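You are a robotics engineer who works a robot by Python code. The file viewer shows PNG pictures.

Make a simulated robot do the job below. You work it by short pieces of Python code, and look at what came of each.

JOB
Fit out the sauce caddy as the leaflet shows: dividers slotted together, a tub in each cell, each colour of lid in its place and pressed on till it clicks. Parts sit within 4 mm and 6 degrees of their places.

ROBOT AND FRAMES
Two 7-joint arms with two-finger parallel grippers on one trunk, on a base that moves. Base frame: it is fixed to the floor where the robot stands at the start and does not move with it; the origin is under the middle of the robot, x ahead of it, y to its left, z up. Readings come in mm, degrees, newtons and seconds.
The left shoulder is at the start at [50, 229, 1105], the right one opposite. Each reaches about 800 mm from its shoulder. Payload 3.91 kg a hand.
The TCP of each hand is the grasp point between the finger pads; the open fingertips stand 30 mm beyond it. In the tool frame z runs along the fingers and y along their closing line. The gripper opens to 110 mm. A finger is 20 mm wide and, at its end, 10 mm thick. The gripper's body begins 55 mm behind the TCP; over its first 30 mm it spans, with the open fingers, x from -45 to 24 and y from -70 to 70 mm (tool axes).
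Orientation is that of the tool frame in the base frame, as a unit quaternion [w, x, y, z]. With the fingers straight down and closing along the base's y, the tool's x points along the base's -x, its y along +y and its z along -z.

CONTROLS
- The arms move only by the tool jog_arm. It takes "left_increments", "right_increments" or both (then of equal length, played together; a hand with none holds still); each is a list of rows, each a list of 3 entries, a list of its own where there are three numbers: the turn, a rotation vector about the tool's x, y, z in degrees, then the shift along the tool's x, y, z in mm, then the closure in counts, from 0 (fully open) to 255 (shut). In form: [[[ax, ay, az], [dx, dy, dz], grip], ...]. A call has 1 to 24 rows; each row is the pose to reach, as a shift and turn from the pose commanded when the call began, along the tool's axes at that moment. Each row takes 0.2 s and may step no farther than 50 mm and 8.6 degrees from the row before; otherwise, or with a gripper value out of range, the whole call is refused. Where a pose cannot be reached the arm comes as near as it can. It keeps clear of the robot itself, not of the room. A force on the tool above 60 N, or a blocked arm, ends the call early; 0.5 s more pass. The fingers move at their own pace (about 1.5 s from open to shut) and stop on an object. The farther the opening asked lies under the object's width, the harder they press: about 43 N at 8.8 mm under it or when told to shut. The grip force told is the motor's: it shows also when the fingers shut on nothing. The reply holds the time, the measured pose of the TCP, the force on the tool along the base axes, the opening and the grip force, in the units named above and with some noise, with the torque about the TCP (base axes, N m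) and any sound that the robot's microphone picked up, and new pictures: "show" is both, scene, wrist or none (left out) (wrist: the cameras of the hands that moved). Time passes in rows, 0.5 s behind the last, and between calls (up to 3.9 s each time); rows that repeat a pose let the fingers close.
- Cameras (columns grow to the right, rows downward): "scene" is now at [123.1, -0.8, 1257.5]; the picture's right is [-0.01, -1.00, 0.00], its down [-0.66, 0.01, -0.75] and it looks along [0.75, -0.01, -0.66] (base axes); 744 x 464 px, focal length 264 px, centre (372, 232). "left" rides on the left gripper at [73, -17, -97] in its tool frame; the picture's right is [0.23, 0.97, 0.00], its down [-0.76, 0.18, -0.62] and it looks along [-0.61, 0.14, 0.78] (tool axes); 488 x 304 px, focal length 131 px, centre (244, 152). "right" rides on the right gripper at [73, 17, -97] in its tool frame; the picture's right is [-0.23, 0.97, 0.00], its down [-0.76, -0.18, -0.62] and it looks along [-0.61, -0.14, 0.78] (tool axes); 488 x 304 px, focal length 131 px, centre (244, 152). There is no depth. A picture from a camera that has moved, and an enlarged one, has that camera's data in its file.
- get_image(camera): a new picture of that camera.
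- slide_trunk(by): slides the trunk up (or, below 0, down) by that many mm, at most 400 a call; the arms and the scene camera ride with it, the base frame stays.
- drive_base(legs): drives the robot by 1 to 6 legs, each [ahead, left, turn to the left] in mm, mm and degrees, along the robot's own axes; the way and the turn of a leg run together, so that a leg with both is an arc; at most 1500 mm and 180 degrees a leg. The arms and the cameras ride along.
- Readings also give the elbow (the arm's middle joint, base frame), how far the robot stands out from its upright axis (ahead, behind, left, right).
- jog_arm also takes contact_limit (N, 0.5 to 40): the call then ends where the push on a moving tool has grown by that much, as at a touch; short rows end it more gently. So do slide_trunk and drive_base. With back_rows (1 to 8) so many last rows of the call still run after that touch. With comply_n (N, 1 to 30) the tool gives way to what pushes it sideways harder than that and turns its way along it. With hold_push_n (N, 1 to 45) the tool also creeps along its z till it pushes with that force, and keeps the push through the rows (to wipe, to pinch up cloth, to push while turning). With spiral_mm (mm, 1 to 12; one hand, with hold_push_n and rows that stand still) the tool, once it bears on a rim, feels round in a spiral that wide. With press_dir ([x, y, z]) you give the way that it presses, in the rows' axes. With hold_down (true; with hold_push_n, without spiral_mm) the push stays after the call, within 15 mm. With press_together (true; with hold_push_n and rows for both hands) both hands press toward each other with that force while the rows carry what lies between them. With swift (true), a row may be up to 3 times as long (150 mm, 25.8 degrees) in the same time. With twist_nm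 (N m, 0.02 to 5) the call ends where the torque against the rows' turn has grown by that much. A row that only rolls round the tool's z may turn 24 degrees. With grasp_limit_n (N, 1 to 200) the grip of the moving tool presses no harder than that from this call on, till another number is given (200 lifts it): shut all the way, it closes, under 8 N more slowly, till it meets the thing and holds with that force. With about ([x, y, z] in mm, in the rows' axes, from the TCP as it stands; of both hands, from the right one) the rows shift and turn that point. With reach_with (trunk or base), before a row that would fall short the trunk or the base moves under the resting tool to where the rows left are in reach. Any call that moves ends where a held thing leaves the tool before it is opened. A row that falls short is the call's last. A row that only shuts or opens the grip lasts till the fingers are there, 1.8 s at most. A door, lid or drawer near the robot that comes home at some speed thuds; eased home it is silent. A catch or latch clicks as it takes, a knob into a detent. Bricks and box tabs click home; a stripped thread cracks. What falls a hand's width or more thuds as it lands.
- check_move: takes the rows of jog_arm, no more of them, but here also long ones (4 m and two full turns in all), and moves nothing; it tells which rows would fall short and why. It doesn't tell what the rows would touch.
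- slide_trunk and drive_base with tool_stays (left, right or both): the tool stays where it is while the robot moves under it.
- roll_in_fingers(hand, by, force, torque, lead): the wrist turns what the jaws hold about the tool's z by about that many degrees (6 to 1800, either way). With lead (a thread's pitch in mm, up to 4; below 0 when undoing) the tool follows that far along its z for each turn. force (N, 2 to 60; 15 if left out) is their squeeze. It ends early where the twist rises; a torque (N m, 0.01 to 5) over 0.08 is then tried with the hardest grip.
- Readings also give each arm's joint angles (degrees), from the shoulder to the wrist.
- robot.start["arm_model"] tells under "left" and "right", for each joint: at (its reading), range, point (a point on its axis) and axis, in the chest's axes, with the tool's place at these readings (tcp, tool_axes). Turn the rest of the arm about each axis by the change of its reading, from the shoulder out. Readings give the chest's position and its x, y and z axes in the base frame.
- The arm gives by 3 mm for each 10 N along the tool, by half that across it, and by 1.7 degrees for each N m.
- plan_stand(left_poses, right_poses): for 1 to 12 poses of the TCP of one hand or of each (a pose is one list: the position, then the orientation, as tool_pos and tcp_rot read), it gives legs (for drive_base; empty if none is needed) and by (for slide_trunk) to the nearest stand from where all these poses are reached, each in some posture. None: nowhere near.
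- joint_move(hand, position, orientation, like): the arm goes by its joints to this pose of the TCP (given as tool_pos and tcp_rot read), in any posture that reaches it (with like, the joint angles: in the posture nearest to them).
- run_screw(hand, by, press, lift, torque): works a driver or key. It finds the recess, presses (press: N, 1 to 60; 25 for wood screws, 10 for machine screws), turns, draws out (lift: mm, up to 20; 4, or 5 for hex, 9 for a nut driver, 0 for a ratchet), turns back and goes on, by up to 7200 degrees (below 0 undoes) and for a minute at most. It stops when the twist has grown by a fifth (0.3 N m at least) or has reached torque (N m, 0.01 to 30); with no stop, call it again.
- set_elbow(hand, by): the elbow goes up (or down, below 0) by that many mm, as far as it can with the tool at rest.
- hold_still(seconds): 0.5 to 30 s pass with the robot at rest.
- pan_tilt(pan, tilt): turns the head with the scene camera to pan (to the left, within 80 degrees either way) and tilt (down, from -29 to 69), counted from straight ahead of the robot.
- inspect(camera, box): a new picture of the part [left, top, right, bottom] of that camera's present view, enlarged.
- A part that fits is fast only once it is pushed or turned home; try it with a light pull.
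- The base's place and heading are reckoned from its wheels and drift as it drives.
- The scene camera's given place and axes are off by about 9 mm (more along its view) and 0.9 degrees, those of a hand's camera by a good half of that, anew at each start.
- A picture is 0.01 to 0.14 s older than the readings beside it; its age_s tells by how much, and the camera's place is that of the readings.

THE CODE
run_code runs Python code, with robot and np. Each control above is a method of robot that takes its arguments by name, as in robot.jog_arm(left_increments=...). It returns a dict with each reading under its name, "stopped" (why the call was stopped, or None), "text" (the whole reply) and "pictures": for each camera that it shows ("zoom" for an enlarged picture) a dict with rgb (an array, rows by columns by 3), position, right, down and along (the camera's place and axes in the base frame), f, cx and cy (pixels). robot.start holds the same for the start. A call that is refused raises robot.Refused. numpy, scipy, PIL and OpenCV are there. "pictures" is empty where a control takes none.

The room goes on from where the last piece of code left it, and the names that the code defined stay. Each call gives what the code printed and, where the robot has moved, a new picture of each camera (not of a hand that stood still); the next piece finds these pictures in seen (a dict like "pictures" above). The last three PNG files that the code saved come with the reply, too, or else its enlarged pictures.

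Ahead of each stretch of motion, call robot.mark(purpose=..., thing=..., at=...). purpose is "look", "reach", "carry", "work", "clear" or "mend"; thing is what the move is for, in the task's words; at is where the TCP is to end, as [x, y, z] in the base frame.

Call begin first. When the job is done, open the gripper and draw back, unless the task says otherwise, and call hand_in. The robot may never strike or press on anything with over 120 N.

Request:
begin()

```text
The code runs in /workdir/runs/start0.
t: 0.0
left_tool_pos: [408.7, 258.2, 1111.5]
left_tcp_rot: [0.0, -0.001, 1.0, 0.0]
left_wrist_force: [0.9, 0.0, -0.6]
left_wrist_torque: [0.03, 0.0, -0.04]
left_finger_gap: 110.0
left_finger_force: 0.1
left_joint angles: [107.1, 53.7, -74.9, 103.3, -72.0, 115.2, -125.0]
left_elbow: [239.8, 466.7, 1168.0]
right_tool_pos: [406.2, -92.2, 1121.4]
right_tcp_rot: [0.0, 0.001, 1.0, 0.0]
right_wrist_force: [0.4, -0.9, 0.3]
right_wrist_torque: [0.0, 0.02, 0.0]
right_finger_gap: 110.1
right_finger_force: 0.1
right_joint angles: [103.5, 26.3, -68.4, 97.0, -73.1, 115.2, -103.1]
right_elbow: [326.5, -351.4, 1176.5]
trunk travel left (down, up): [-325.0, 178.0]
robot x, y, heading: [3.1, 0.3, 0.1]
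stands out: [456.0, 295.0, 535.0, 417.0]
chest position: [-0.4, -0.1, 1105.0]
chest axes: [[1.0, 0.0, 0.0], [0.0, 1.0, 0.0], [0.0, 0.0, 1.0]]
head pan, tilt: [-0.5, 41.1]
at 0 s; pictures: scene, right, left
```

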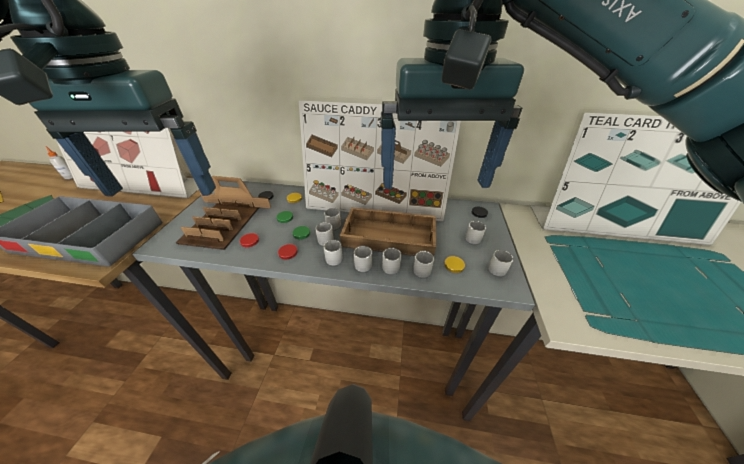

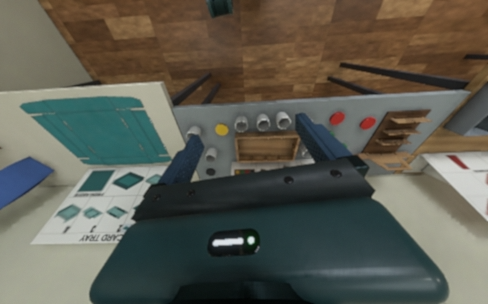

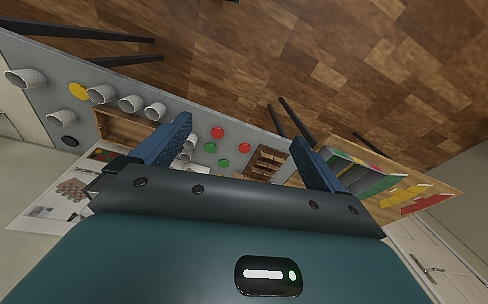

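```python
print(robot.start.keys())
print(robot.start['arm_model'])
for k,v in robot.start['pictures'].items(): print(k,{a:b for a,b in v.items() if a!='rgb'})
from PIL import Image
def zoom(cam,box,name):
    r=robot.inspect(camera=cam,box=box)
    p=r['pictures']['zoom']
    Image.fromarray(p['rgb']).save(name)
    return p
z1=zoom('scene',[295,95,465,225],'z1.png')
z2=zoom('scene',[160,165,320,275],'z2.png')
z3=zoom('scene',[300,190,530,300],'z3.png')
print(z1['rgb'].shape,{a:b for a,b in z1.items() if a!='rgb'})
```

```text
dict_keys(['stopped', 'text', 't', 'left_tool_pos', 'left_tcp_rot', 'left_wrist_force', 'left_wrist_torque', 'left_finger_gap', 'left_finger_force', 'left_joint angles', 'left_elbow', 'right_tool_pos', 'right_tcp_rot', 'right_wrist_force', 'right_wrist_torque', 'right_finger_gap', 'right_finger_force', 'right_joint angles', 'right_elbow', 'trunk travel left (down, up)', 'robot x, y, heading', 'stands out', 'chest position', 'chest axes', 'head pan, tilt', 'pictures', 'arm_model'])
{'left': {'at': [107.09, 53.71, -74.88, 103.25, -72.05, 115.16, -124.99], 'range': [[-66.0, 170.0], [-23.0, 147.0], [-147.0, 147.0], [2.0, 144.0], [-164.0, 164.0], [-115.0, 115.0], [-172.0, 172.0]], 'point': [[50.0, 164.6, 0.0], [50.0, 229.0, 0.0], [102.6, 304.0, 16.2], [238.7, 467.4, 63.5], [302.7, 409.4, 109.9], [408.7, 258.2, 196.6], [408.7, 258.2, 141.6]], 'axis': [[0.0, -1.0, 0.0], [-0.2938, 0.0, 0.9559], [-0.5657, -0.806, -0.1739], [0.4846, -0.1544, -0.861], [-0.5197, 0.7409, -0.4253], [0.8187, 0.5742, -0.0002], [0.0001, 0.0002, 1.0]], 'slides': [False, False, False, False, False, False, False], 'tcp': [408.7, 258.2, 6.6], 'tool_axes': [[-1.0, -0.0009, 0.0001], [-0.0009, 1.0, -0.0002], [-0.0001, -0.0002, -1.0]]}, 'right': {'at': [103.53, 26.27, -68.4, 97.0, -73.05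, 115.16, -103.12], 'range': [[-66.0, 170.0], [-23.0, 147.0], [-147.0, 147.0], [2.0, 144.0], [-164.0, 164.0], [-115.0, 115.0], [-172.0, 172.0]], 'point': [[50.0, -164.6, 0.0], [50.0, -229.0, 0.0], [131.1, -270.2, 19.5], [326.5, -349.5, 74.1], [364.3, -271.7, 120.2], [406.2, -91.9, 207.0], [406.2, -91.8, 152.0]], 'axis': [[0.0, -1.0, 0.0], [0.234, 0.0, -0.9722], [0.8718, -0.4426, 0.2098], [-0.376, -0.3301, 0.8658], [0.2054, 0.8815, 0.4253], [-0.9739, 0.2268, 0.0002], [-0.0002, 0.0001, -1.0]], 'slides': [False, False, False, False, False, False, False], 'tcp': [406.2, -91.8, 17.0], 'tool_axes': [[-1.0, -0.0002, 0.0002], [-0.0002, 1.0, 0.0001], [-0.0002, 0.0001, -1.0]]}}
scene {'position': array([ 1.2310e+02, -8.0000e-01,  1.2575e+03]), 'right': array([-0.009, -1.   ,  0.   ]), 'down': array([-0.6576,  0.0059, -0.7533]), 'along': array([ 0.7533, -0.0068, -0.6577]), 'f': 263.5, 'cx': 372.0, 'cy': 232.0, 'age_s': 0.03}
right {'position': array([ 334.2,  -76. , 1218.9]), 'right': array([2.268e-01, 9.739e-01, 8.000e-04]), 'down': array([ 0.7619, -0.1779,  0.6228]), 'along': array([ 0.6068, -0.1406, -0.7824]), 'f': 130.6, 'cx': 244.0, 'cy': 152.0, 'age_s': 0.023}
left {'position': array([ 335.7,  241.4, 1208.6]), 'right': array([-0.2287,  0.9735, -0.0015]), 'down': array([0.7617, 0.1799, 0.6224]), 'along': array([ 0.6062,  0.1412, -0.7826]), 'f': 130.6, 'cx': 244.0, 'cy': 152.0, 'age_s': 0.034}
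(464, 744, 3) {'position': array([ 1.2310e+02, -8.0000e-01,  1.2575e+03]), 'right': array([-0.009, -1.   ,  0.   ]), 'down': array([-0.6576,  0.0059, -0.7533]), 'along': array([ 0.7533, -0.0068, -0.6577]), 'f': 940.4, 'cx': 343.4, 'cy': 489.0, 'age_s': 0.03}
at 0 s; pictures: z1.png, z2.png, z3.png
```

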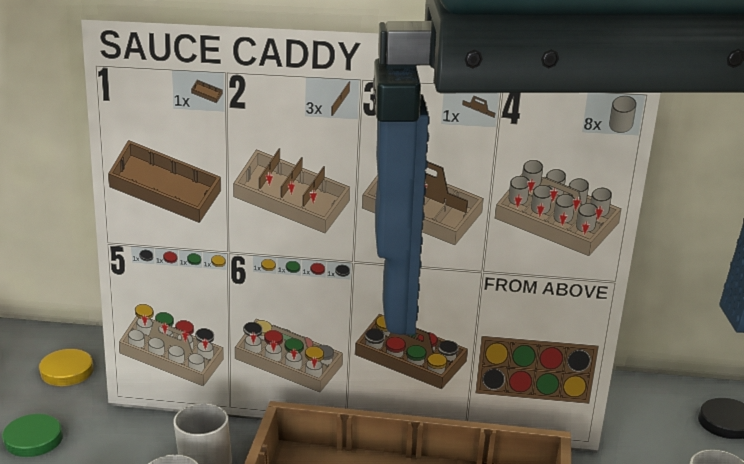

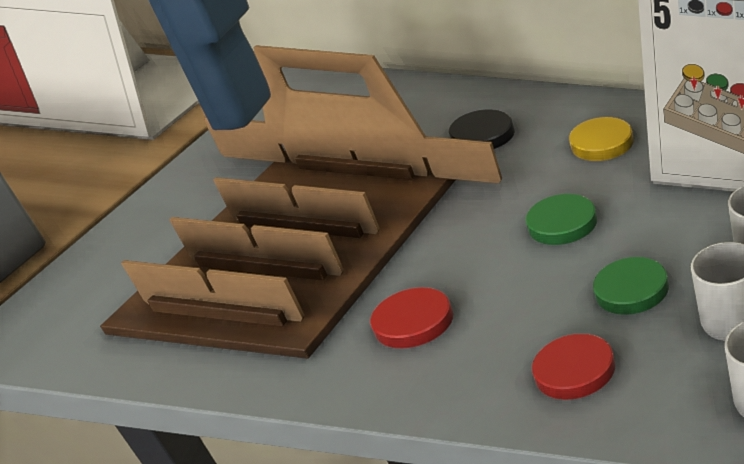

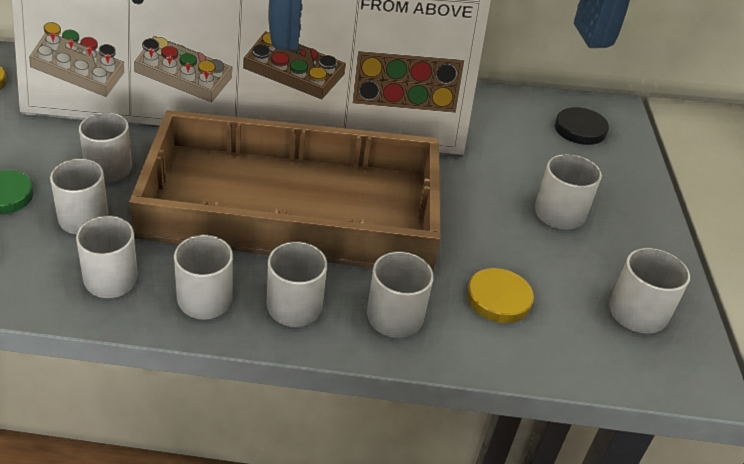

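```python
z=zoom('scene',[298,110,386,165],'z1.png')
z=zoom('scene',[370,110,458,165],'z2.png')
z=zoom('scene',[370,163,458,218],'z3.png')
print(robot.start['text'])
```

```text
t: 0.0
left_tool_pos: [408.7, 258.2, 1111.5]
left_tcp_rot: [0.0, -0.001, 1.0, 0.0]
left_wrist_force: [0.9, 0.0, -0.6]
left_wrist_torque: [0.03, 0.0, -0.04]
left_finger_gap: 110.0
left_finger_force: 0.1
left_joint angles: [107.1, 53.7, -74.9, 103.3, -72.0, 115.2, -125.0]
left_elbow: [239.8, 466.7, 1168.0]
right_tool_pos: [406.2, -92.2, 1121.4]
right_tcp_rot: [0.0, 0.001, 1.0, 0.0]
right_wrist_force: [0.4, -0.9, 0.3]
right_wrist_torque: [0.0, 0.02, 0.0]
right_finger_gap: 110.1
right_finger_force: 0.1
right_joint angles: [103.5, 26.3, -68.4, 97.0, -73.1, 115.2, -103.1]
right_elbow: [326.5, -351.4, 1176.5]
trunk travel left (down, up): [-325.0, 178.0]
robot x, y, heading: [3.1, 0.3, 0.1]
stands out: [456.0, 295.0, 535.0, 417.0]
chest position: [-0.4, -0.1, 1105.0]
chest axes: [[1.0, 0.0, 0.0], [0.0, 1.0, 0.0], [0.0, 0.0, 1.0]]
head pan, tilt: [-0.5, 41.1]
at 0 s; pictures: z1.png, z2.png, z3.png
```

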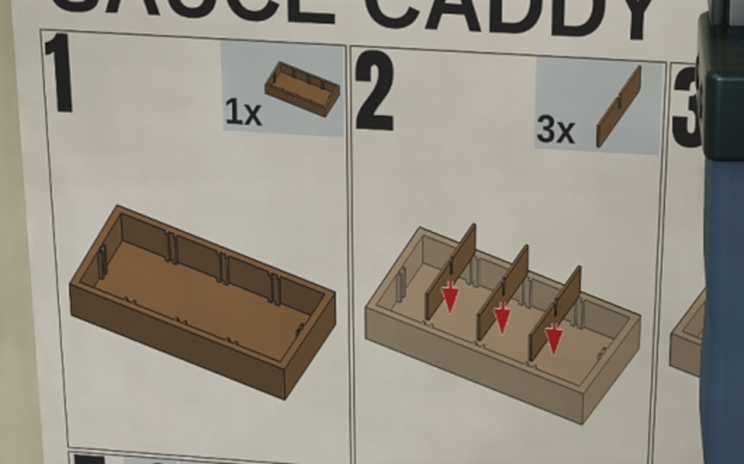

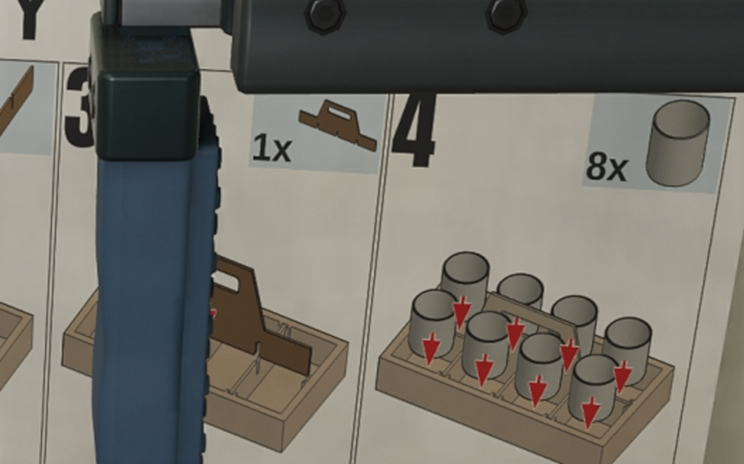

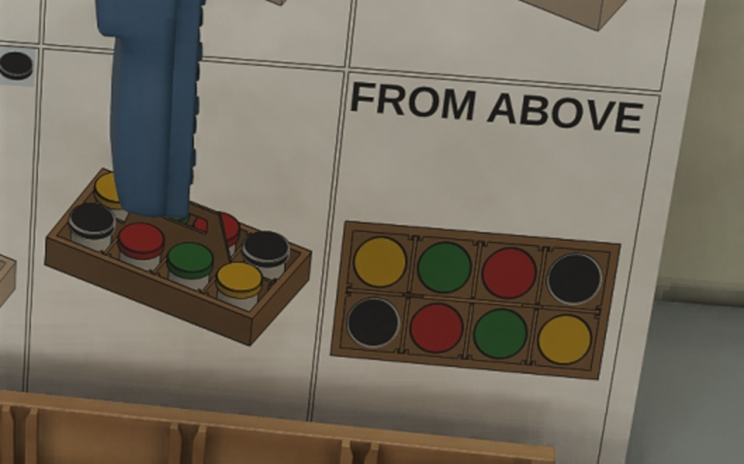

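```python
z=zoom('scene',[298,160,386,215],'z1.png')
z=zoom('right',[180,90,330,184],'z2.png')
z=zoom('left',[170,110,320,204],'z3.png')
```

```text
at 0 s; pictures: z1.png, z2.png, z3.png
```

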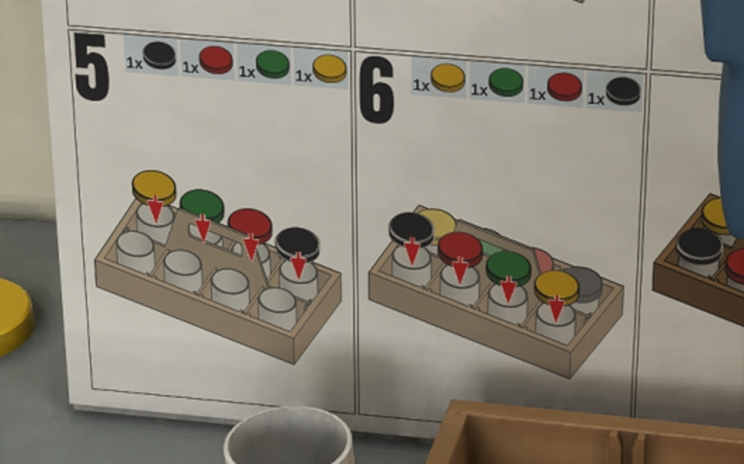

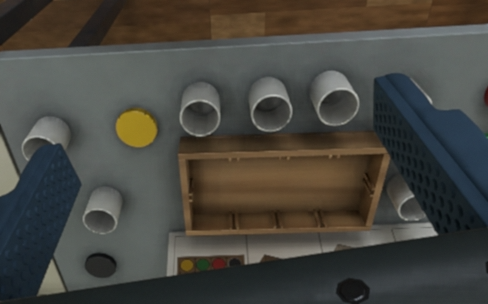

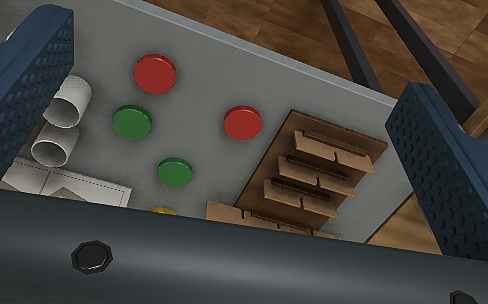

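```python
import cv2
from scipy.optimize import least_squares
from scipy.spatial.transform import Rotation as Rot
np.set_printoptions(precision=1,suppress=True,linewidth=150)
def ray(p,u,v):
    d=p['along']+p['right']*(u-p['cx'])/p['f']+p['down']*(v-p['cy'])/p['f']
    return np.array(p['position'],float),d/np.linalg.norm(d)
def onz(p,u,v,z):
    o,d=ray(p,u,v); return o+d*(z-o[2])/d[2]
def proj(p,X):
    X=np.asarray(X,float)-p['position']
    a=X@p['along']
    return np.stack([p['cx']+p['f']*(X@p['right'])/a,p['cy']+p['f']*(X@p['down'])/a],-1)
def tri(obs):
    A=np.zeros((3,3));b=np.zeros(3)
    for p,u,v in obs:
        o,d=ray(p,u,v);M=np.eye(3)-np.outer(d,d);A+=M;b+=M@o
    X=np.linalg.solve(A,b)
    res=[np.linalg.norm(np.cross(X-ray(p,u,v)[0],ray(p,u,v)[1])) for p,u,v in obs]
    return X,res
def blobs(p,col,amin=60):
    hsv=cv2.cvtColor(p['rgb'],cv2.COLOR_RGB2HSV).astype(int)
    h,s,v=hsv[...,0],hsv[...,1],hsv[...,2]
    m={'r':((h<6)|(h>172))&(s>150)&(v>60),'g':(h>45)&(h<78)&(s>100)&(v>35),'y':(h>18)&(h<32)&(s>170)&(v>100)}[col]
    n,l,st,c=cv2.connectedComponentsWithStats(m.astype(np.uint8))
    return [(round(c[i][0]+.5,1),round(c[i][1]+.5,1),st[i][4]) for i in range(1,n) if st[i][4]>amin]
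S={}
S['sL']=zoom('scene',[230,180,354,270],'z1.png')
S['sR']=zoom('scene',[410,195,534,285],'z2.png')
S['rL']=zoom('right',[300,90,420,170],'z3.png')
S['rR']=zoom('right',[180,110,300,185],'z4.png')
S['lL']=zoom('left',[185,115,305,190],'z5.png')
S['lR']=zoom('left',[40,60,180,160],'z6.png')
for k,p in S.items():
    print(k,p['f'],[(c,blobs(p,c,200)) for c in 'rgy'])
```

```text
sL 1358.4 [('r', [(np.float64(556.0), np.float64(35.4), np.int32(368)), (np.float64(684.2), np.float64(48.2), np.int32(351)), (np.float64(152.3), np.float64(311.1), np.int32(5538)), (np.float64(350.2), np.float64(370.8), np.int32(6170))]), ('g', [(np.float64(526.2), np.float64(21.5), np.int32(284)), (np.float64(713.5), np.float64(59.3), np.int32(337)), (np.float64(335.4), np.float64(190.9), np.int32(4077)), (np.float64(420.3), np.float64(272.0), np.int32(4915))]), ('y', [(np.float64(496.4), np.float64(10.1), np.int32(264)), (np.float64(382.9), np.float64(92.4), np.int32(3013))])]
sR 1358.4 [('r', [(np.float64(156.6), np.float64(7.3), np.int32(433)), (np.float64(112.4), np.float64(35.6), np.int32(710))]), ('g', [(np.float64(117.0), np.float64(5.7), np.int32(316)), (np.float64(151.5), np.float64(38.9), np.int32(689))]), ('y', [(np.float64(190.6), np.float64(42.6), np.int32(631)), (np.float64(283.7), np.float64(357.2), np.int32(6372))])]
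rL 496.3 [('r', [(np.float64(157.2), np.float64(108.1), np.int32(2051)), (np.float64(274.3), np.float64(126.4), np.int32(1982))]), ('g', []), ('y', [])]
rR 529.4 [('r', []), ('g', []), ('y', [(np.float64(170.1), np.float64(79.6), np.int32(1729))])]
lL 529.4 [('r', [(np.float64(132.4), np.float64(72.6), np.int32(2058)), (np.float64(242.2), np.float64(134.2), np.int32(1624))]), ('g', [(np.float64(104.1), np.float64(132.8), np.int32(1634)), (np.float64(157.2), np.float64(195.8), np.int32(1270))]), ('y', [])]
lR 397.1 [('r', []), ('g', []), ('y', [(np.float64(149.0), np.float64(96.3), np.int32(1828))])]
at 0 s; pictures: z4.png, z5.png, z6.png
```

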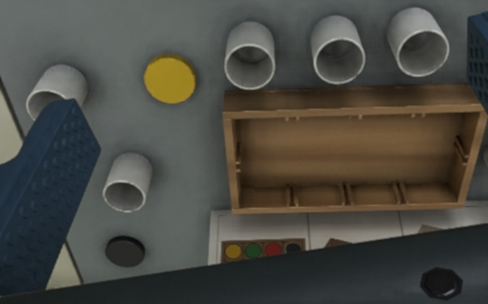

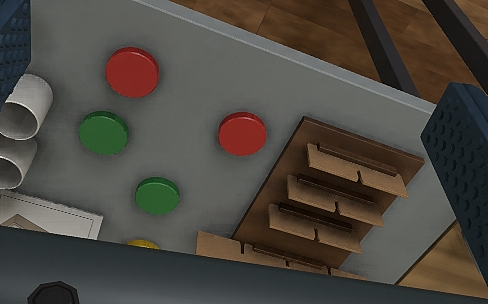

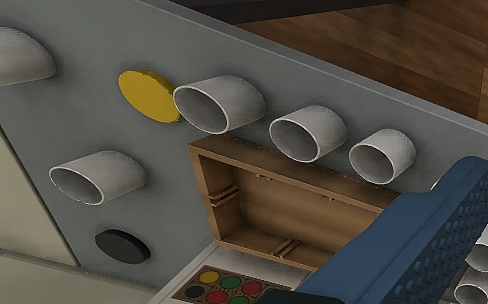

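```python
print('red1',tri([(S['sL'],152.3,311.1),(S['rL'],274.3,126.4),(S['lL'],242.2,134.2)]))
print('red2',tri([(S['sL'],350.2,370.8),(S['rL'],157.2,108.1),(S['lL'],132.4,72.6)]))
print('red1 rl',tri([(S['rL'],274.3,126.4),(S['lL'],242.2,134.2)]))
print('red2 rl',tri([(S['rL'],157.2,108.1),(S['lL'],132.4,72.6)]))
print('g1',tri([(S['sL'],335.4,190.9),(S['lL'],157.2,195.8)]))
print('g2',tri([(S['sL'],420.3,272.0),(S['lL'],104.1,132.8)]))
print('y',tri([(S['sR'],283.7,357.2),(S['rR'],170.1,79.6),(S['lR'],149,96.3)]))
print('y rl',tri([(S['rR'],170.1,79.6),(S['lR'],149,96.3)]))
S['sC']=zoom('scene',[326,195,450,272],'z1.png')
S['sD']=zoom('scene',[165,175,289,252],'z2.png')
S['sT']=zoom('scene',[305,205,445,292],'z3.png')
```

```text
red1 (array([646.4, 319.4, 777.9]), [np.float64(5.117532538286762), np.float64(1.8386936269707919), np.float64(3.461411435518191)])
red2 (array([598.2, 203.9, 781.6]), [np.float64(5.7272150989711665), np.float64(2.4464029275707033), np.float64(3.4581773727991103)])
red1 rl (array([646.1, 316.1, 781.4]), [np.float64(0.16909418691291597), np.float64(0.1690941869127916)])
red2 rl (array([598.9, 201.1, 783.8]), [np.float64(0.0681401486177193), np.float64(0.06814014861764982)])
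g1 (array([738.4, 246.3, 787. ]), [np.float64(5.425228093649488), np.float64(5.425228093649676)])
g2 (array([665.4, 184. , 788.5]), [np.float64(4.749123987090759), np.float64(4.749123987091)])
y (array([ 540.5, -203.8,  797.9]), [np.float64(7.068294371820739), np.float64(2.7348291685289183), np.float64(4.765433465839511)])
y rl (array([ 541.6, -205.9,  800.9]), [np.float64(1.438589184857757), np.float64(1.4385891848574888)])
at 0 s; pictures: z1.png, z2.png, z3.png
```

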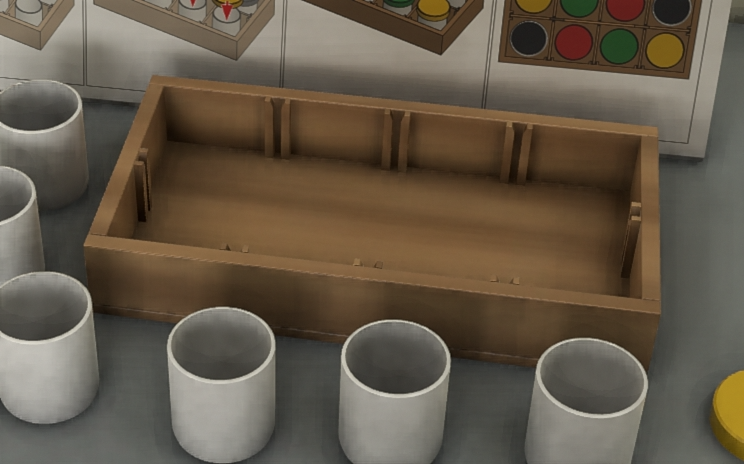

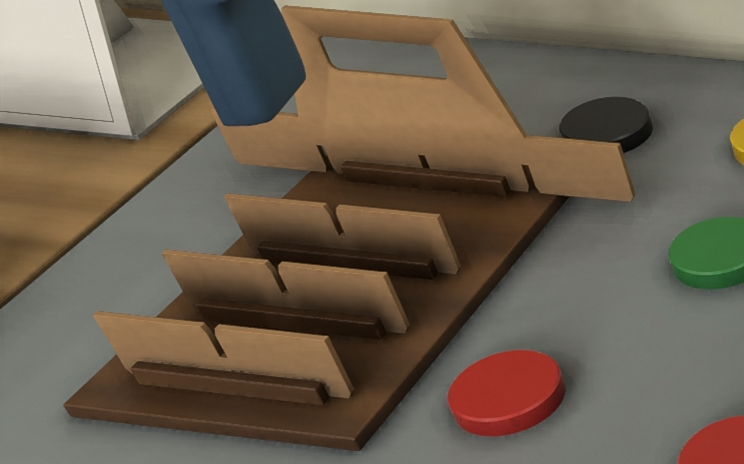

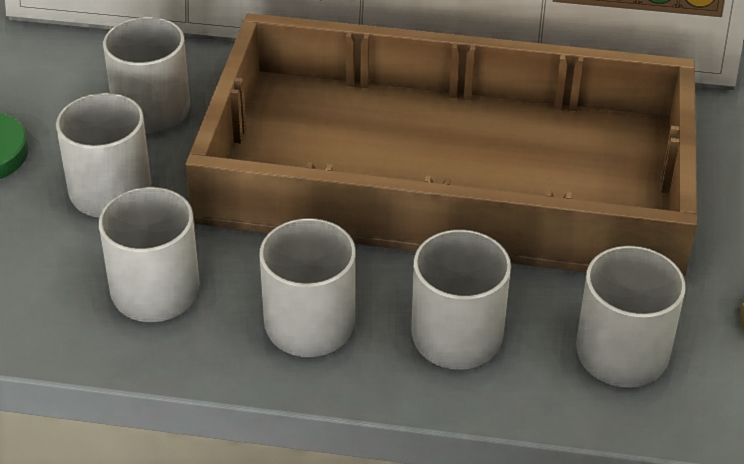

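```python
p=S['sC'];q=S['rR'];
cor=[((152,76),(465,207)),((658,127),(232,213)),((660,311),(223,111)),((85,245),(488,104))]
for a,b in cor: print(tri([(p,*a),(q,*b)]))
for z in (815,825,835):
    C=np.array([onz(p,*a,z) for a,b in cor]);print(z,C[:,:2].ravel(),np.linalg.norm(np.diff(np.r_[C,C[:1]],axis=0),axis=1))
s0=robot.start['pictures']['scene']
for nm,uv in dict(fl=(135,254),fr=(536,305),br=(500,203),leafL=(305,209),leafR=(444,220),bl=(215,181)).items(): print(nm,onz(s0,*uv,777))
for nm,uv in dict(legL=(226,378),legL2=(248,358),legR=(467,419),legR2=(451,396),legBL=(262,309),legBR=(447,335)).items(): print(nm,onz(s0,*uv,0))
p=S['sD']
for uv in [(96,314),(329,337),(164,252),(387,271),(226,196),(441,213),(284,8),(453,19),(620,143)]: print(uv,onz(p,*uv,820))
for uv in [(65,405),(358,440),(566,197)]: print(uv,onz(p,*uv,785))
print(onz(p,606,120,787))
p=S['sT']
for uv in [(145,42),(101,120),(147,218),(308,251),(462,263),(635,281)]: print(uv,onz(p,*uv,835))
```

```text
(array([767.4,  54.5, 792. ]), [np.float64(1.280801569796426), np.float64(1.2808015697963546)])
(array([ 706.1, -188.7,  805.5]), [np.float64(4.320742123831047), np.float64(4.320742123831034)])
(array([ 576. , -162.7,  813.1]), [np.float64(3.5683330191899194), np.float64(3.568333019189955)])
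(array([637.7,  75.7, 793.6]), [np.float64(3.096817614732734), np.float64(3.0968176147326356)])
815 [ 736.9   52.7  695.1 -180.7  575.  -158.5  616.6   74.8] [237.1 122.1 237.  122.3]
825 [ 723.    51.5  682.2 -176.6  564.8 -155.   605.5   73.1] [231.8 119.4 231.6 119.5]
835 [ 709.2   50.3  669.3 -172.6  554.6 -151.4  594.3   71.3] [226.4 116.6 226.3 116.8]
fl [594.2 594.7 777. ]
fr [ 436.7 -348.8  777. ]
br [ 809.7 -413.1  777. ]
leafL [783.  199.7 777. ]
leafR [ 724.9 -216.9  777. ]
bl [954.7 551.  777. ]
legL [583.9 643.2   0. ]
legL2 [670.5 575.6   0. ]
legR [ 422.  -383.8    0. ]
legR2 [ 504.1 -339.     0. ]
legBL [932.3 589.9   0. ]
legBR [ 775.1 -382.6    0. ]
(96, 314) [647.6 487.1 820. ]
(329, 337) [631.5 380.5 820. ]
(164, 252) [690.9 479.7 820. ]
(387, 271) [676.2 373.8 820. ]
(226, 196) [733.7 472.2 820. ]
(441, 213) [719.4 365.9 820. ]
(284, 8) [912.  524.4 820. ]
(453, 19) [899.  426.1 820. ]
(620, 143) [776.6 299.4 820. ]
(65, 405) [627.9 506.6 785. ]
(358, 440) [605.  370.2 785. ]
(566, 197) [780.2 336.8 785. ]
[848.1 335.9 787. ]
(145, 42) [685.8  99.8 835. ]
(101, 120) [625.4 114.1 835. ]
(147, 218) [559.3  85.7 835. ]
(308, 251) [538.7  15.7 835. ]
(462, 263) [531.1 -48.8 835. ]
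(635, 281) [ 520.2 -119.5  835. ]
at 0 s; pictures: none, as the robot has not moved
```

```python
import time
AM=robot.start['arm_model']
def fk(h,q):
    m=AM[h];R=np.eye(3);t=np.zeros(3);pts=[]
    for i in range(7):
        a=np.array(m['axis'][i]);a=a/np.linalg.norm(a);P=np.array(m['point'][i])
        pts.append(R@P+t)
        Ri=Rot.from_rotvec(a*np.radians(q[i]-m['at'][i])).as_matrix()
        t=R@(P-Ri@P)+t;R=R@Ri
    return R@np.array(m['tcp'])+t,R@np.array(m['tool_axes']).T,np.array(pts)
def Rz(a): return Rot.from_euler('z',a,degrees=True).as_matrix()
R0=np.diag([-1.,1,-1])
def ik(h,P,Rt,q0=None):
    m=AM[h];lo,hi=np.array(m['range']).T
    q0=np.clip(np.array(m['at']) if q0 is None else q0,lo+1,hi-1)
    def f(q):
        p,R,_=fk(h,q)
        return np.r_[p-P,Rot.from_matrix(R.T@Rt).as_rotvec()*300,0.01*(q-q0)]
    s=least_squares(f,q0,bounds=(lo,hi));return s.x,np.linalg.norm(s.fun[:6])
st=np.array([255,130,1105])
for h,nm,P,yaw in [('left','div1',(585,535,830),90),('left','handle',(730,558,890),90),('left','divplace',(670,5,830),0),('left','hplace',(670,60,890),90),('left','blk',(790,478,800),0),('left','cellRF',(700,-25,860),0),('left','cellRF',(700,-25,860),45),('left','cellRF',(700,-25,860),-45),('left','tub',(550,190,840),0),('left','red',(560,310,800),0),('right','tub',(550,-30,840),0),('right','tub',(550,110,840),0),('right','tubR',(575,-240,840),0),('right','blk',(800,-196,800),0),('right','cellLF',(700,150,860),0),('right','cellLF',(700,150,950),0)]:
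    q,e=ik(h,np.array(P)-st,Rz(yaw)@R0);print(h,nm,yaw,q,round(e,1),fk(h,q)[2][3]+st)
```

```text
left div1 90 [ 82.3  89.4 -99.2 119.6 -98.6  75.4 -58.6] 0.0 [ 327.6  668.7 1098.7]
left handle 90 [ 85.5  67.7 -88.5  87.  -91.6  87.3 -70.7] 0.0 [ 440.7  638.2 1094.9]
left divplace 0 [ 80.2  -7.9 -94.2  72.5 -98.4  84.5 -98.8] 0.0 [ 604.6  296.7 1052. ]
left hplace 90 [ 84.2   3.  -87.8  86.3 -96.   91.5  -6.9] 0.0 [ 614.   355.3 1074.2]
left blk 0 [  77.3   49.5  -91.1   73.6  -94.9   77.4 -155.3] 0.0 [ 516.   581.9 1057.2]
left cellRF 0 [  84.2  -15.6  -93.3   57.7  -93.8   85.6 -106.4] 0.0 [ 596.5  256.2 1074.5]
left cellRF 45 [ 83.8 -15.6 -92.7  57.7 -94.5  86.  -61.4] 0.0 [ 596.3  256.2 1072.6]
left cellRF -45 [  84.5  -15.7  -93.7   57.7  -93.3   85.3 -151.4] 0.0 [ 596.6  256.1 1075.8]
left tub 0 [  74.5   28.5  -91.4  127.3 -106.2   91.2  -81.3] 0.0 [ 576.5  489.4 1029.2]
left red 0 [  70.3   54.2  -95.   132.2 -112.8   82.5 -100. ] 0.0 [ 490.5  598.7 1036.9]
right tub 0 [  72.2   51.   -89.2  136.1 -107.1   89.   -94.8] 0.0 [ 505.7 -327.2 1040.9]
right tub 0 [  73.9   20.3  -90.8  122.  -106.2   92.6  -78.5] 0.0 [ 590.8 -187.8 1022. ]
right tubR 0 [  77.7   88.   -93.3  125.8  -99.6   77.7 -141.1] 0.0 [ 334.9 -408.1 1097.3]
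right blk 0 [  75.    46.1  -86.8   71.9  -97.5   79.6 -153.8] 0.0 [ 526.9 -308.4 1046.8]
right cellLF 0 [  80.9   10.7  -88.5   87.   -98.9   89.3 -103.7] 0.0 [ 609.5 -136.7 1056.7]
right cellLF 0 [  89.2   10.4  -82.7   87.5  -91.1   97.1 -103. ] 0.0 [ 613.4 -135.6 1103.2]
at 0 s; pictures: none, as the robot has not moved
```

```python
robot.mark(purpose='reach',thing='stand at the table before the sauce caddy',at=[715,265,1111])
r=robot.drive_base(legs=[[258,105,-10]])
print(r['text'])
```

```text
t: 2.2
left_tool_pos: [716.2, 263.9, 1111.3]
left_tcp_rot: [0.001, 0.087, 0.996, -0.001]
left_wrist_force: [-0.6, 0.0, -0.4]
left_wrist_torque: [-0.01, -0.02, -0.03]
left_finger_gap: 110.0
left_finger_force: 0.1
left_joint angles: [107.1, 53.7, -74.9, 103.3, -72.0, 115.2, -125.0]
left_elbow: [586.2, 500.0, 1168.9]
right_tool_pos: [653.4, -80.3, 1122.3]
right_tcp_rot: [0.0, 0.088, 0.996, 0.0]
right_wrist_force: [0.1, 0.0, 0.1]
right_wrist_torque: [-0.01, -0.01, 0.01]
right_finger_gap: 110.1
right_finger_force: 0.0
right_joint angles: [103.5, 26.3, -68.4, 97.0, -73.1, 115.2, -103.1]
right_elbow: [528.6, -319.4, 1179.4]
trunk travel left (down, up): [-325.0, 178.0]
robot x, y, heading: [271.4, 79.6, -9.9]
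stands out: [457.0, 295.0, 536.0, 417.0]
chest position: [269.1, 79.7, 1105.4]
chest axes: [[0.9848, -0.1737, -0.0005], [0.1737, 0.9848, -0.0001], [0.0005, 0.0, 1.0]]
head pan, tilt: [-0.5, 41.1]
at 2 s; pictures: scene, right, left
```

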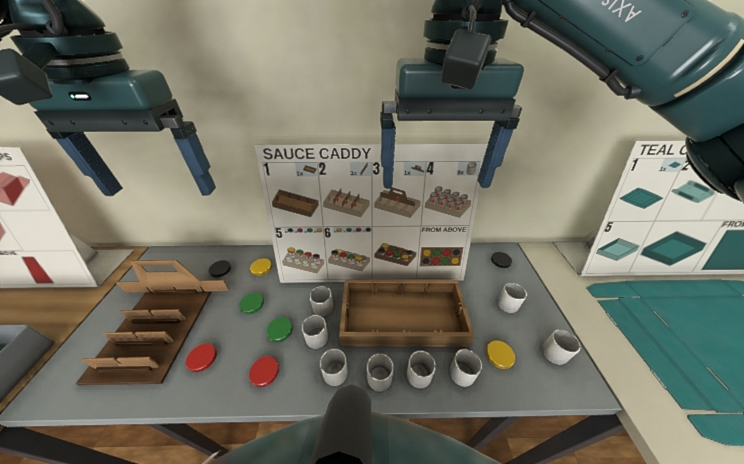

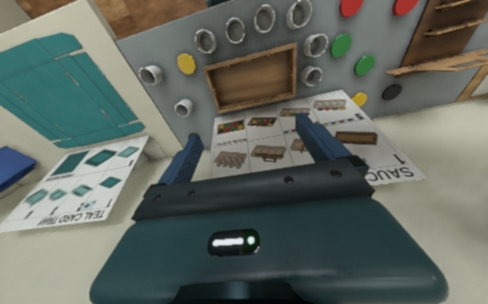

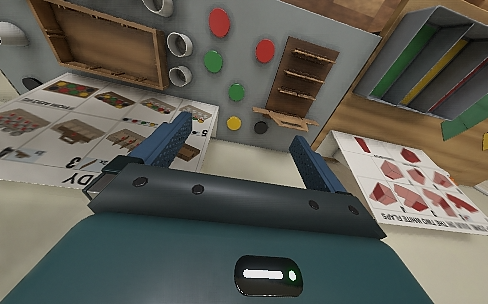

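```python
last=r
SZ={'scene':(744,464),'left':(488,304),'right':(488,304)}
F0={'scene':263.5,'left':130.6,'right':130.6}
def mosaic(cam,box=None,s=4):
    W,H=SZ[cam]
    if box is None: box=[0,0,W,H]
    tw,th=W/s,H/s
    x0,y0,x1,y1=box
    nx=max(1,int(np.ceil((x1-x0-4)/(tw-4)-1e-9)));ny=max(1,int(np.ceil((y1-y0-4)/(th-4)-1e-9)))
    ow,oh=int((x1-x0)*s),int((y1-y0)*s)
    f=F0[cam]*s;cx=(W/2-x0)*s;cy=(H/2-y0)*s
    acc=np.zeros((oh,ow,3));wt=np.zeros((oh,ow));poses=[]
    for yy in np.linspace(y0,max(y0,y1-th),ny):
        for xx in np.linspace(x0,max(x0,x1-tw),nx):
            xx=min(max(xx,0),W-tw);yy_=min(max(yy,0),H-th)
            rr=robot.inspect(camera=cam,box=[float(xx),float(yy_),float(xx+tw),float(yy_+th)])
            p=rr['pictures']['zoom'];k=f/p['f']
            M=np.array([[k,0,cx-0.5-k*(p['cx']-0.5)],[0,k,cy-0.5-k*(p['cy']-0.5)]])
            im=cv2.warpAffine(p['rgb'].astype(np.float32),M,(ow,oh),flags=cv2.INTER_CUBIC,borderMode=cv2.BORDER_REPLICATE)
            m=np.zeros(p['rgb'].shape[:2],np.float32);m[:]=1e-3;m[2:-2,2:-2]=1
            m=cv2.warpAffine(m,M,(ow,oh))
            acc+=im*m[...,None];wt+=m;poses.append(p)
    out={'rgb':np.clip(acc/np.maximum(wt,1e-9)[...,None],0,255).astype(np.uint8),'f':f,'cx':cx,'cy':cy,'cam':cam}
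    for k in('position','right','down','along'): out[k]=np.mean([q[k] for q in poses],0)
    out['sd']=np.std([q['position'] for q in poses],0);out['n']=len(poses)
    return out
def save(p,name,box=None,sc=1):
    im=p['rgb'] if isinstance(p,dict) else p
    if box is not None: im=im[box[1]:box[3],box[0]:box[2]]
    if sc!=1: im=cv2.resize(im,None,fx=sc,fy=sc,interpolation=cv2.INTER_CUBIC if sc>1 else cv2.INTER_AREA)
    Image.fromarray(im).save(name)
t0=time.time()
V={}
V['s1']=mosaic('scene',[60,230,600,420],4)
V['l1']=mosaic('left',[0,0,340,160],4)
V['r1']=mosaic('right',[130,0,488,160],4)
print(time.time()-t0)
for k,p in V.items():
    print(k,p['n'],p['position'],p['sd'],p['rgb'].shape);save(p,k+'.png')
rr=robot.inspect(camera='left',box=[0,0,122,76]);print(rr.keys(),rr['text'])
```

```text
21.93651294708252
s1 6 [ 390.2   58.1 1257.5] [0. 0. 0.] (760, 2160, 3)
l1 9 [ 641.6  258.2 1209.8] [0. 0. 0.] (640, 1360, 3)
r1 9 [ 584.2  -51.3 1219. ] [0. 0. 0.] (640, 1432, 3)
dict_keys(['stopped', 'text', '4.00 times; it has an f, cx and cy of its own', 'pictures']) 4.00 times; it has an f, cx and cy of its own
at 2 s; pictures: l1.png, r1.png
```

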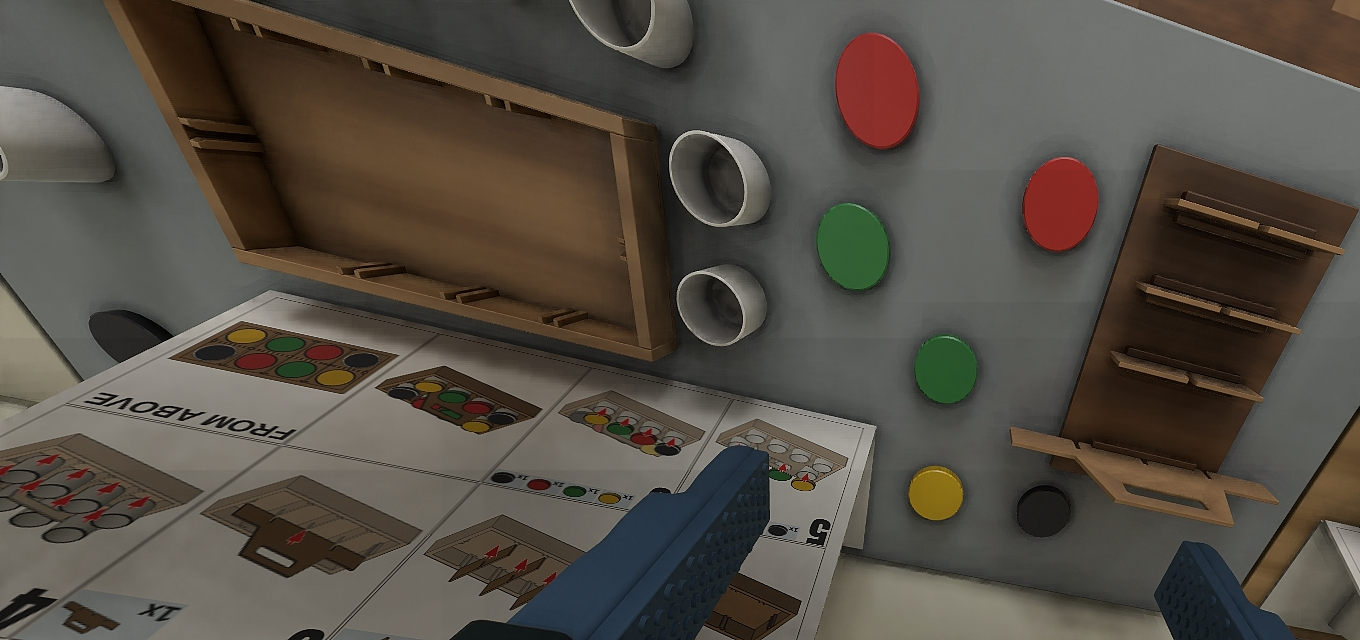

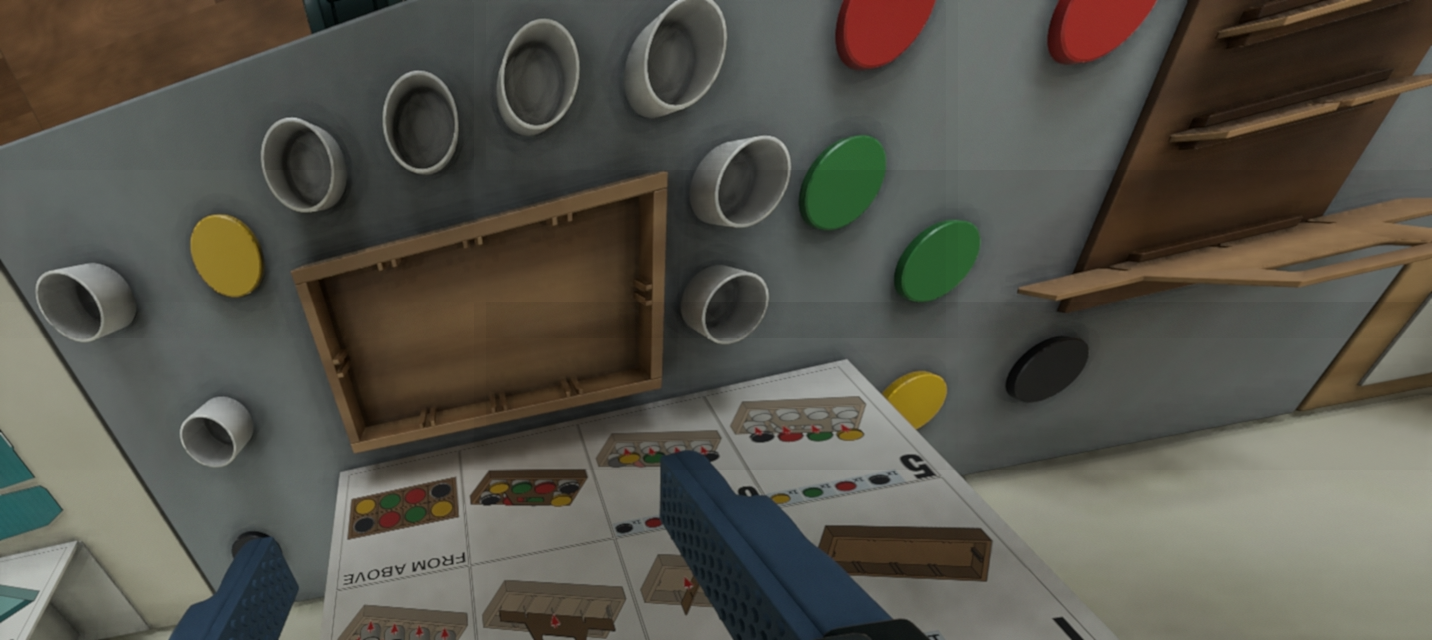

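```python
save(V['s1'],'a.png',[0,0,1100,760]);save(V['s1'],'b.png',[1000,0,2160,760])
z=zoom('scene',[370,180,430,222],'c.png')
```

```text
at 2 s; pictures: a.png, b.png, c.png
```

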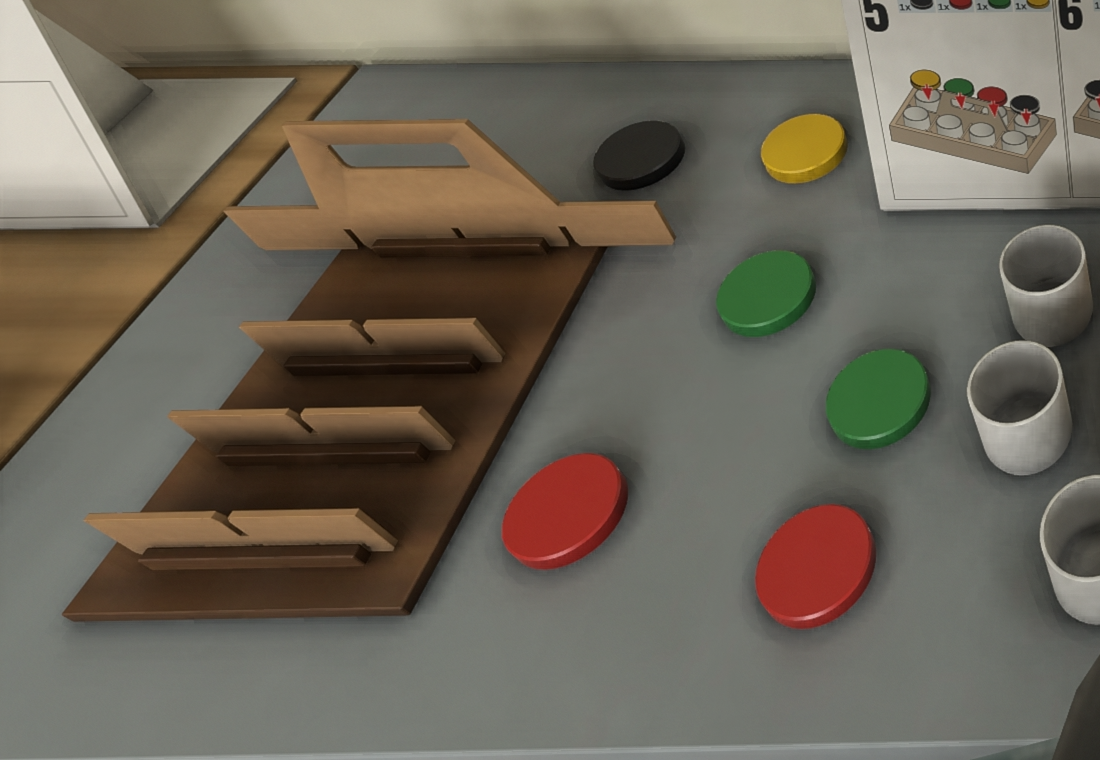

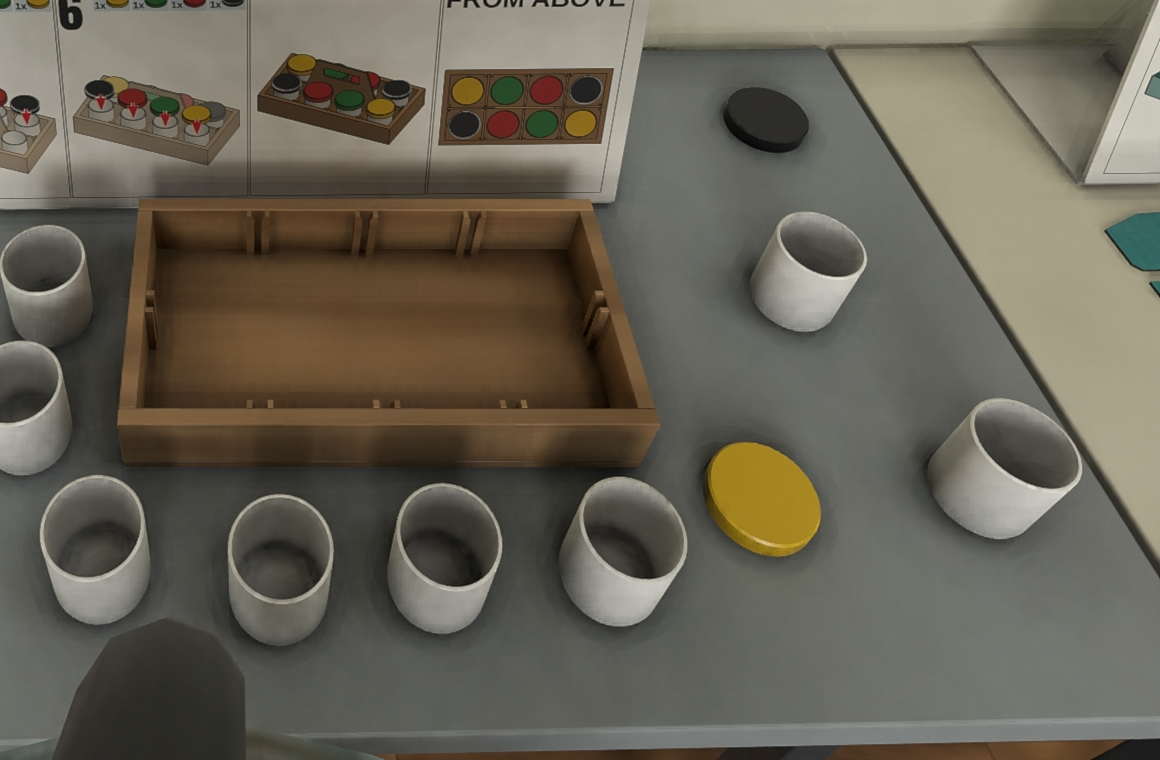

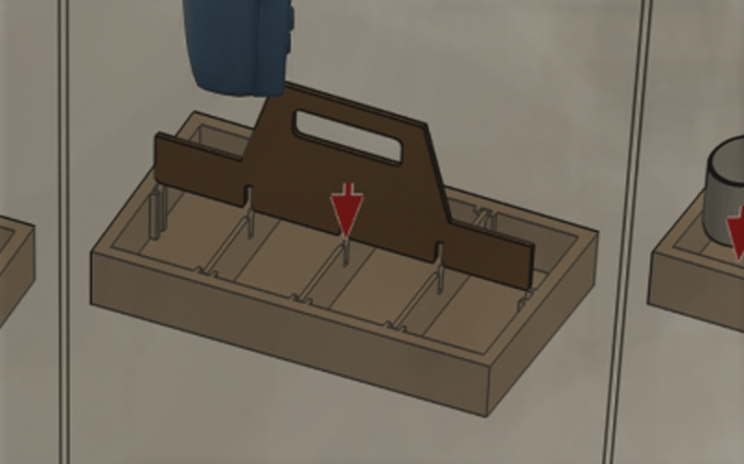

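```python
RW=Rz(-10.0)   # work frame W (square to the table) -> base
def toB(P): return RW@np.asarray(P,float)
def toW(P): return RW.T@np.asarray(P,float)
def viewW(p):
    R=np.stack([p['right'],p['down'],p['along']],1);U,_,Vt=np.linalg.svd(R);R=U@Vt
    p['R']=RW.T@R;p['t']=RW.T@p['position'];return p
for p in V.values(): viewW(p)
PAR={}   # name -> value
PRI={}   # name -> (mean, sd)
def setp(n,v,sd=None):
    PAR[n]=np.atleast_1d(np.array(v,float))
    if sd is not None: PRI[n]=(PAR[n].copy(),np.array(sd,float))
setp('c_scene',np.zeros(6),[.6,.6,.6,5,5,7]);setp('c_left',np.zeros(6),[.35,.35,.35,3,3,4]);setp('c_right',np.zeros(6),[.35,.35,.35,3,3,4])
def campose(vn,P=None):
    P=PAR if P is None else P
    p=V[vn];c=P['c_'+p['cam']]
    if 'v_'+vn in P: c=c+P['v_'+vn]
    return p['R']@Rot.from_rotvec(np.radians(c[:3])).as_matrix(),p['t']+p['R']@c[3:]
def pj(vn,X,P=None,pose=None):
    p=V[vn];R,t=campose(vn,P) if pose is None else pose;Y=(np.asarray(X,float)-t)@R
    return np.stack([p['cx']+p['f']*Y[...,0]/Y[...,2],p['cy']+p['f']*Y[...,1]/Y[...,2]],-1)
def rayW(vn,u,v):
    p=V[vn];R,t=campose(vn);d=R@np.array([(u-p['cx'])/p['f'],(v-p['cy'])/p['f'],1]);return t,d/np.linalg.norm(d)
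def onZ(vn,u,v,z):
    o,d=rayW(vn,u,v);return o+d*(z-o[2])/d[2]
def onA(vn,u,v,ax,val):
    o,d=rayW(vn,u,v);return o+d*(val-o[ax])/d[ax]
def triW(obs):
    A=np.zeros((3,3));b=np.zeros(3)
    for vn,u,v in obs:
        o,d=rayW(vn,u,v);M=np.eye(3)-np.outer(d,d);A+=M;b+=M@o
    X=np.linalg.solve(A,b)
    return X,np.array([np.linalg.norm(np.cross(X-rayW(*o)[0],rayW(*o)[1])) for o in obs])
def solve(resf,names,loss='soft_l1',fs=1.0):
    sizes=[len(PAR[n]) for n in names];off=np.r_[0,np.cumsum(sizes)]
    def unpack(x):
        P=dict(PAR)
        for i,n in enumerate(names):P[n]=x[off[i]:off[i+1]]
        return P
    def f(x):
        P=unpack(x);r=resf(P)
        if loss=='soft_l1': r=np.sign(r)*fs*np.sqrt(2*(np.sqrt(1+(r/fs)**2)-1))
        elif loss=='cauchy': r=np.sign(r)*fs*np.sqrt(np.log1p((r/fs)**2))
        return np.concatenate([r]+[(P[n]-PRI[n][0])/PRI[n][1] for n in names if n in PRI])
    s=least_squares(f,np.concatenate([PAR[n] for n in names]),x_scale='jac',max_nfev=40)
    P=unpack(s.x)
    for n in names: PAR[n]=P[n].copy()
    try: sd=np.sqrt(np.diag(np.linalg.pinv(s.jac.T@s.jac)))
    except Exception: sd=np.zeros(len(s.x))
    return resf(PAR),{n:sd[off[i]:off[i+1]] for i,n in enumerate(names)}
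lidobs={'s1':dict(rA=(562,508),rB=(815,562),gA=(765,290),gB=(877,394),yL=(803,146),kL=(638,152),yR=(1764,495),kR=(1767,116)),
'l1':dict(rA=(1061,205),rB=(876,91),gA=(946,371),gB=(853,247),yL=(935,494),kL=(1043,511)),
'r1':dict(gA=(939,262),gB=(845,183),kL=(1049,370),yR=(225,256))}
tubobs={'s1':dict(T1=(1043,259),T2=(1016,382),T3=(1093,527),T4=(1280,548),T5=(1448,537),T6=(1636,529),T7=(2027,444),T8=(1821,244)),
'l1':dict(T1=(714,306),T2=(709,178)),
'r1':dict(T1=(733,305),T2=(752,181),T3=(685,52),T4=(542,73),T5=(421,121),T6=(299,163),T7=(70,304),T8=(209,436))}
setp('zl',780);setp('zr',825)
for n,uv in lidobs['s1'].items(): setp(n,onZ('s1',*uv,780)[:2])
for n,uv in tubobs['s1'].items(): setp(n,onZ('s1',*uv,825)[:2])
def res0(P):
    r=[]
    for ob,z in((lidobs,'zl'),(tubobs,'zr')):
        for vn,d in ob.items():
            r.append((pj(vn,np.array([np.r_[P[n],P[z]] for n in d]),P)-np.array(list(d.values()))).ravel()/2)
    return np.concatenate(r)
LIDS=list(lidobs['s1']);TUBS=list(tubobs['s1'])
rs,sd=solve(res0,['c_scene','c_left','c_right','zl','zr']+LIDS+TUBS)
np.set_printoptions(precision=2)
print(np.std(rs))
for n in sd: print(n,PAR[n],sd[n])
```

```text
0.39828004408134304
c_scene [ 0.39  0.08  0.41  4.31  0.68 -1.21] [0.34 0.29 0.23 2.93 3.31 3.78]
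c_left [ 0.   -0.01 -0.   -0.16 -0.58  3.32] [0.31 0.32 0.28 2.84 2.51 3.09]
c_right [ 0.05  0.09 -0.04  1.41  0.59 -3.39] [0.31 0.25 0.27 2.62 2.48 2.9 ]
zl [794.06] [7.35]
zr [832.74] [6.61]
rA [582.78 418.73] [3.05 4.46]
rB [558.12 301.09] [2.89 3.15]
gA [693.88 367.37] [3.81 3.85]
gB [634.   294.57] [3.21 3.09]
yL [792.86 377.72] [5.13 4.1 ]
kL [789.25 472.82] [5.04 5.26]
yR [ 580.03 -106.78] [3.18 5.71]
kR [ 805.09 -195.31] [6.01 7.46]
T1 [680.74 217.29] [3.5  2.66]
T2 [616.5  220.51] [2.98 2.6 ]
T3 [554.34 180.82] [2.77 2.53]
T4 [545.24 107.73] [2.78 2.79]
T5 [548.56  41.64] [2.82 3.41]
T6 [550.02 -31.79] [2.89 4.37]
T7 [ 581.64 -204.59] [3.27 7.2 ]
T8 [ 682.6  -161.72] [4.04 6.52]
at 2 s; pictures: none, as the robot has not moved
```

```python
V['s1c']=viewW(mosaic('scene',[334,274,480,351],6))
V['s1d']=viewW(mosaic('scene',[70,254,234,390],6))
V['l1d']=viewW(mosaic('left',[245,30,340,140],6))
save(V['s1c'],'a.png',sc=1.7);save(V['s1d'],'b.png',sc=1.3);save(V['l1d'],'c.png',sc=1.5)
```

```text
at 2 s; pictures: a.png, b.png, c.png
```

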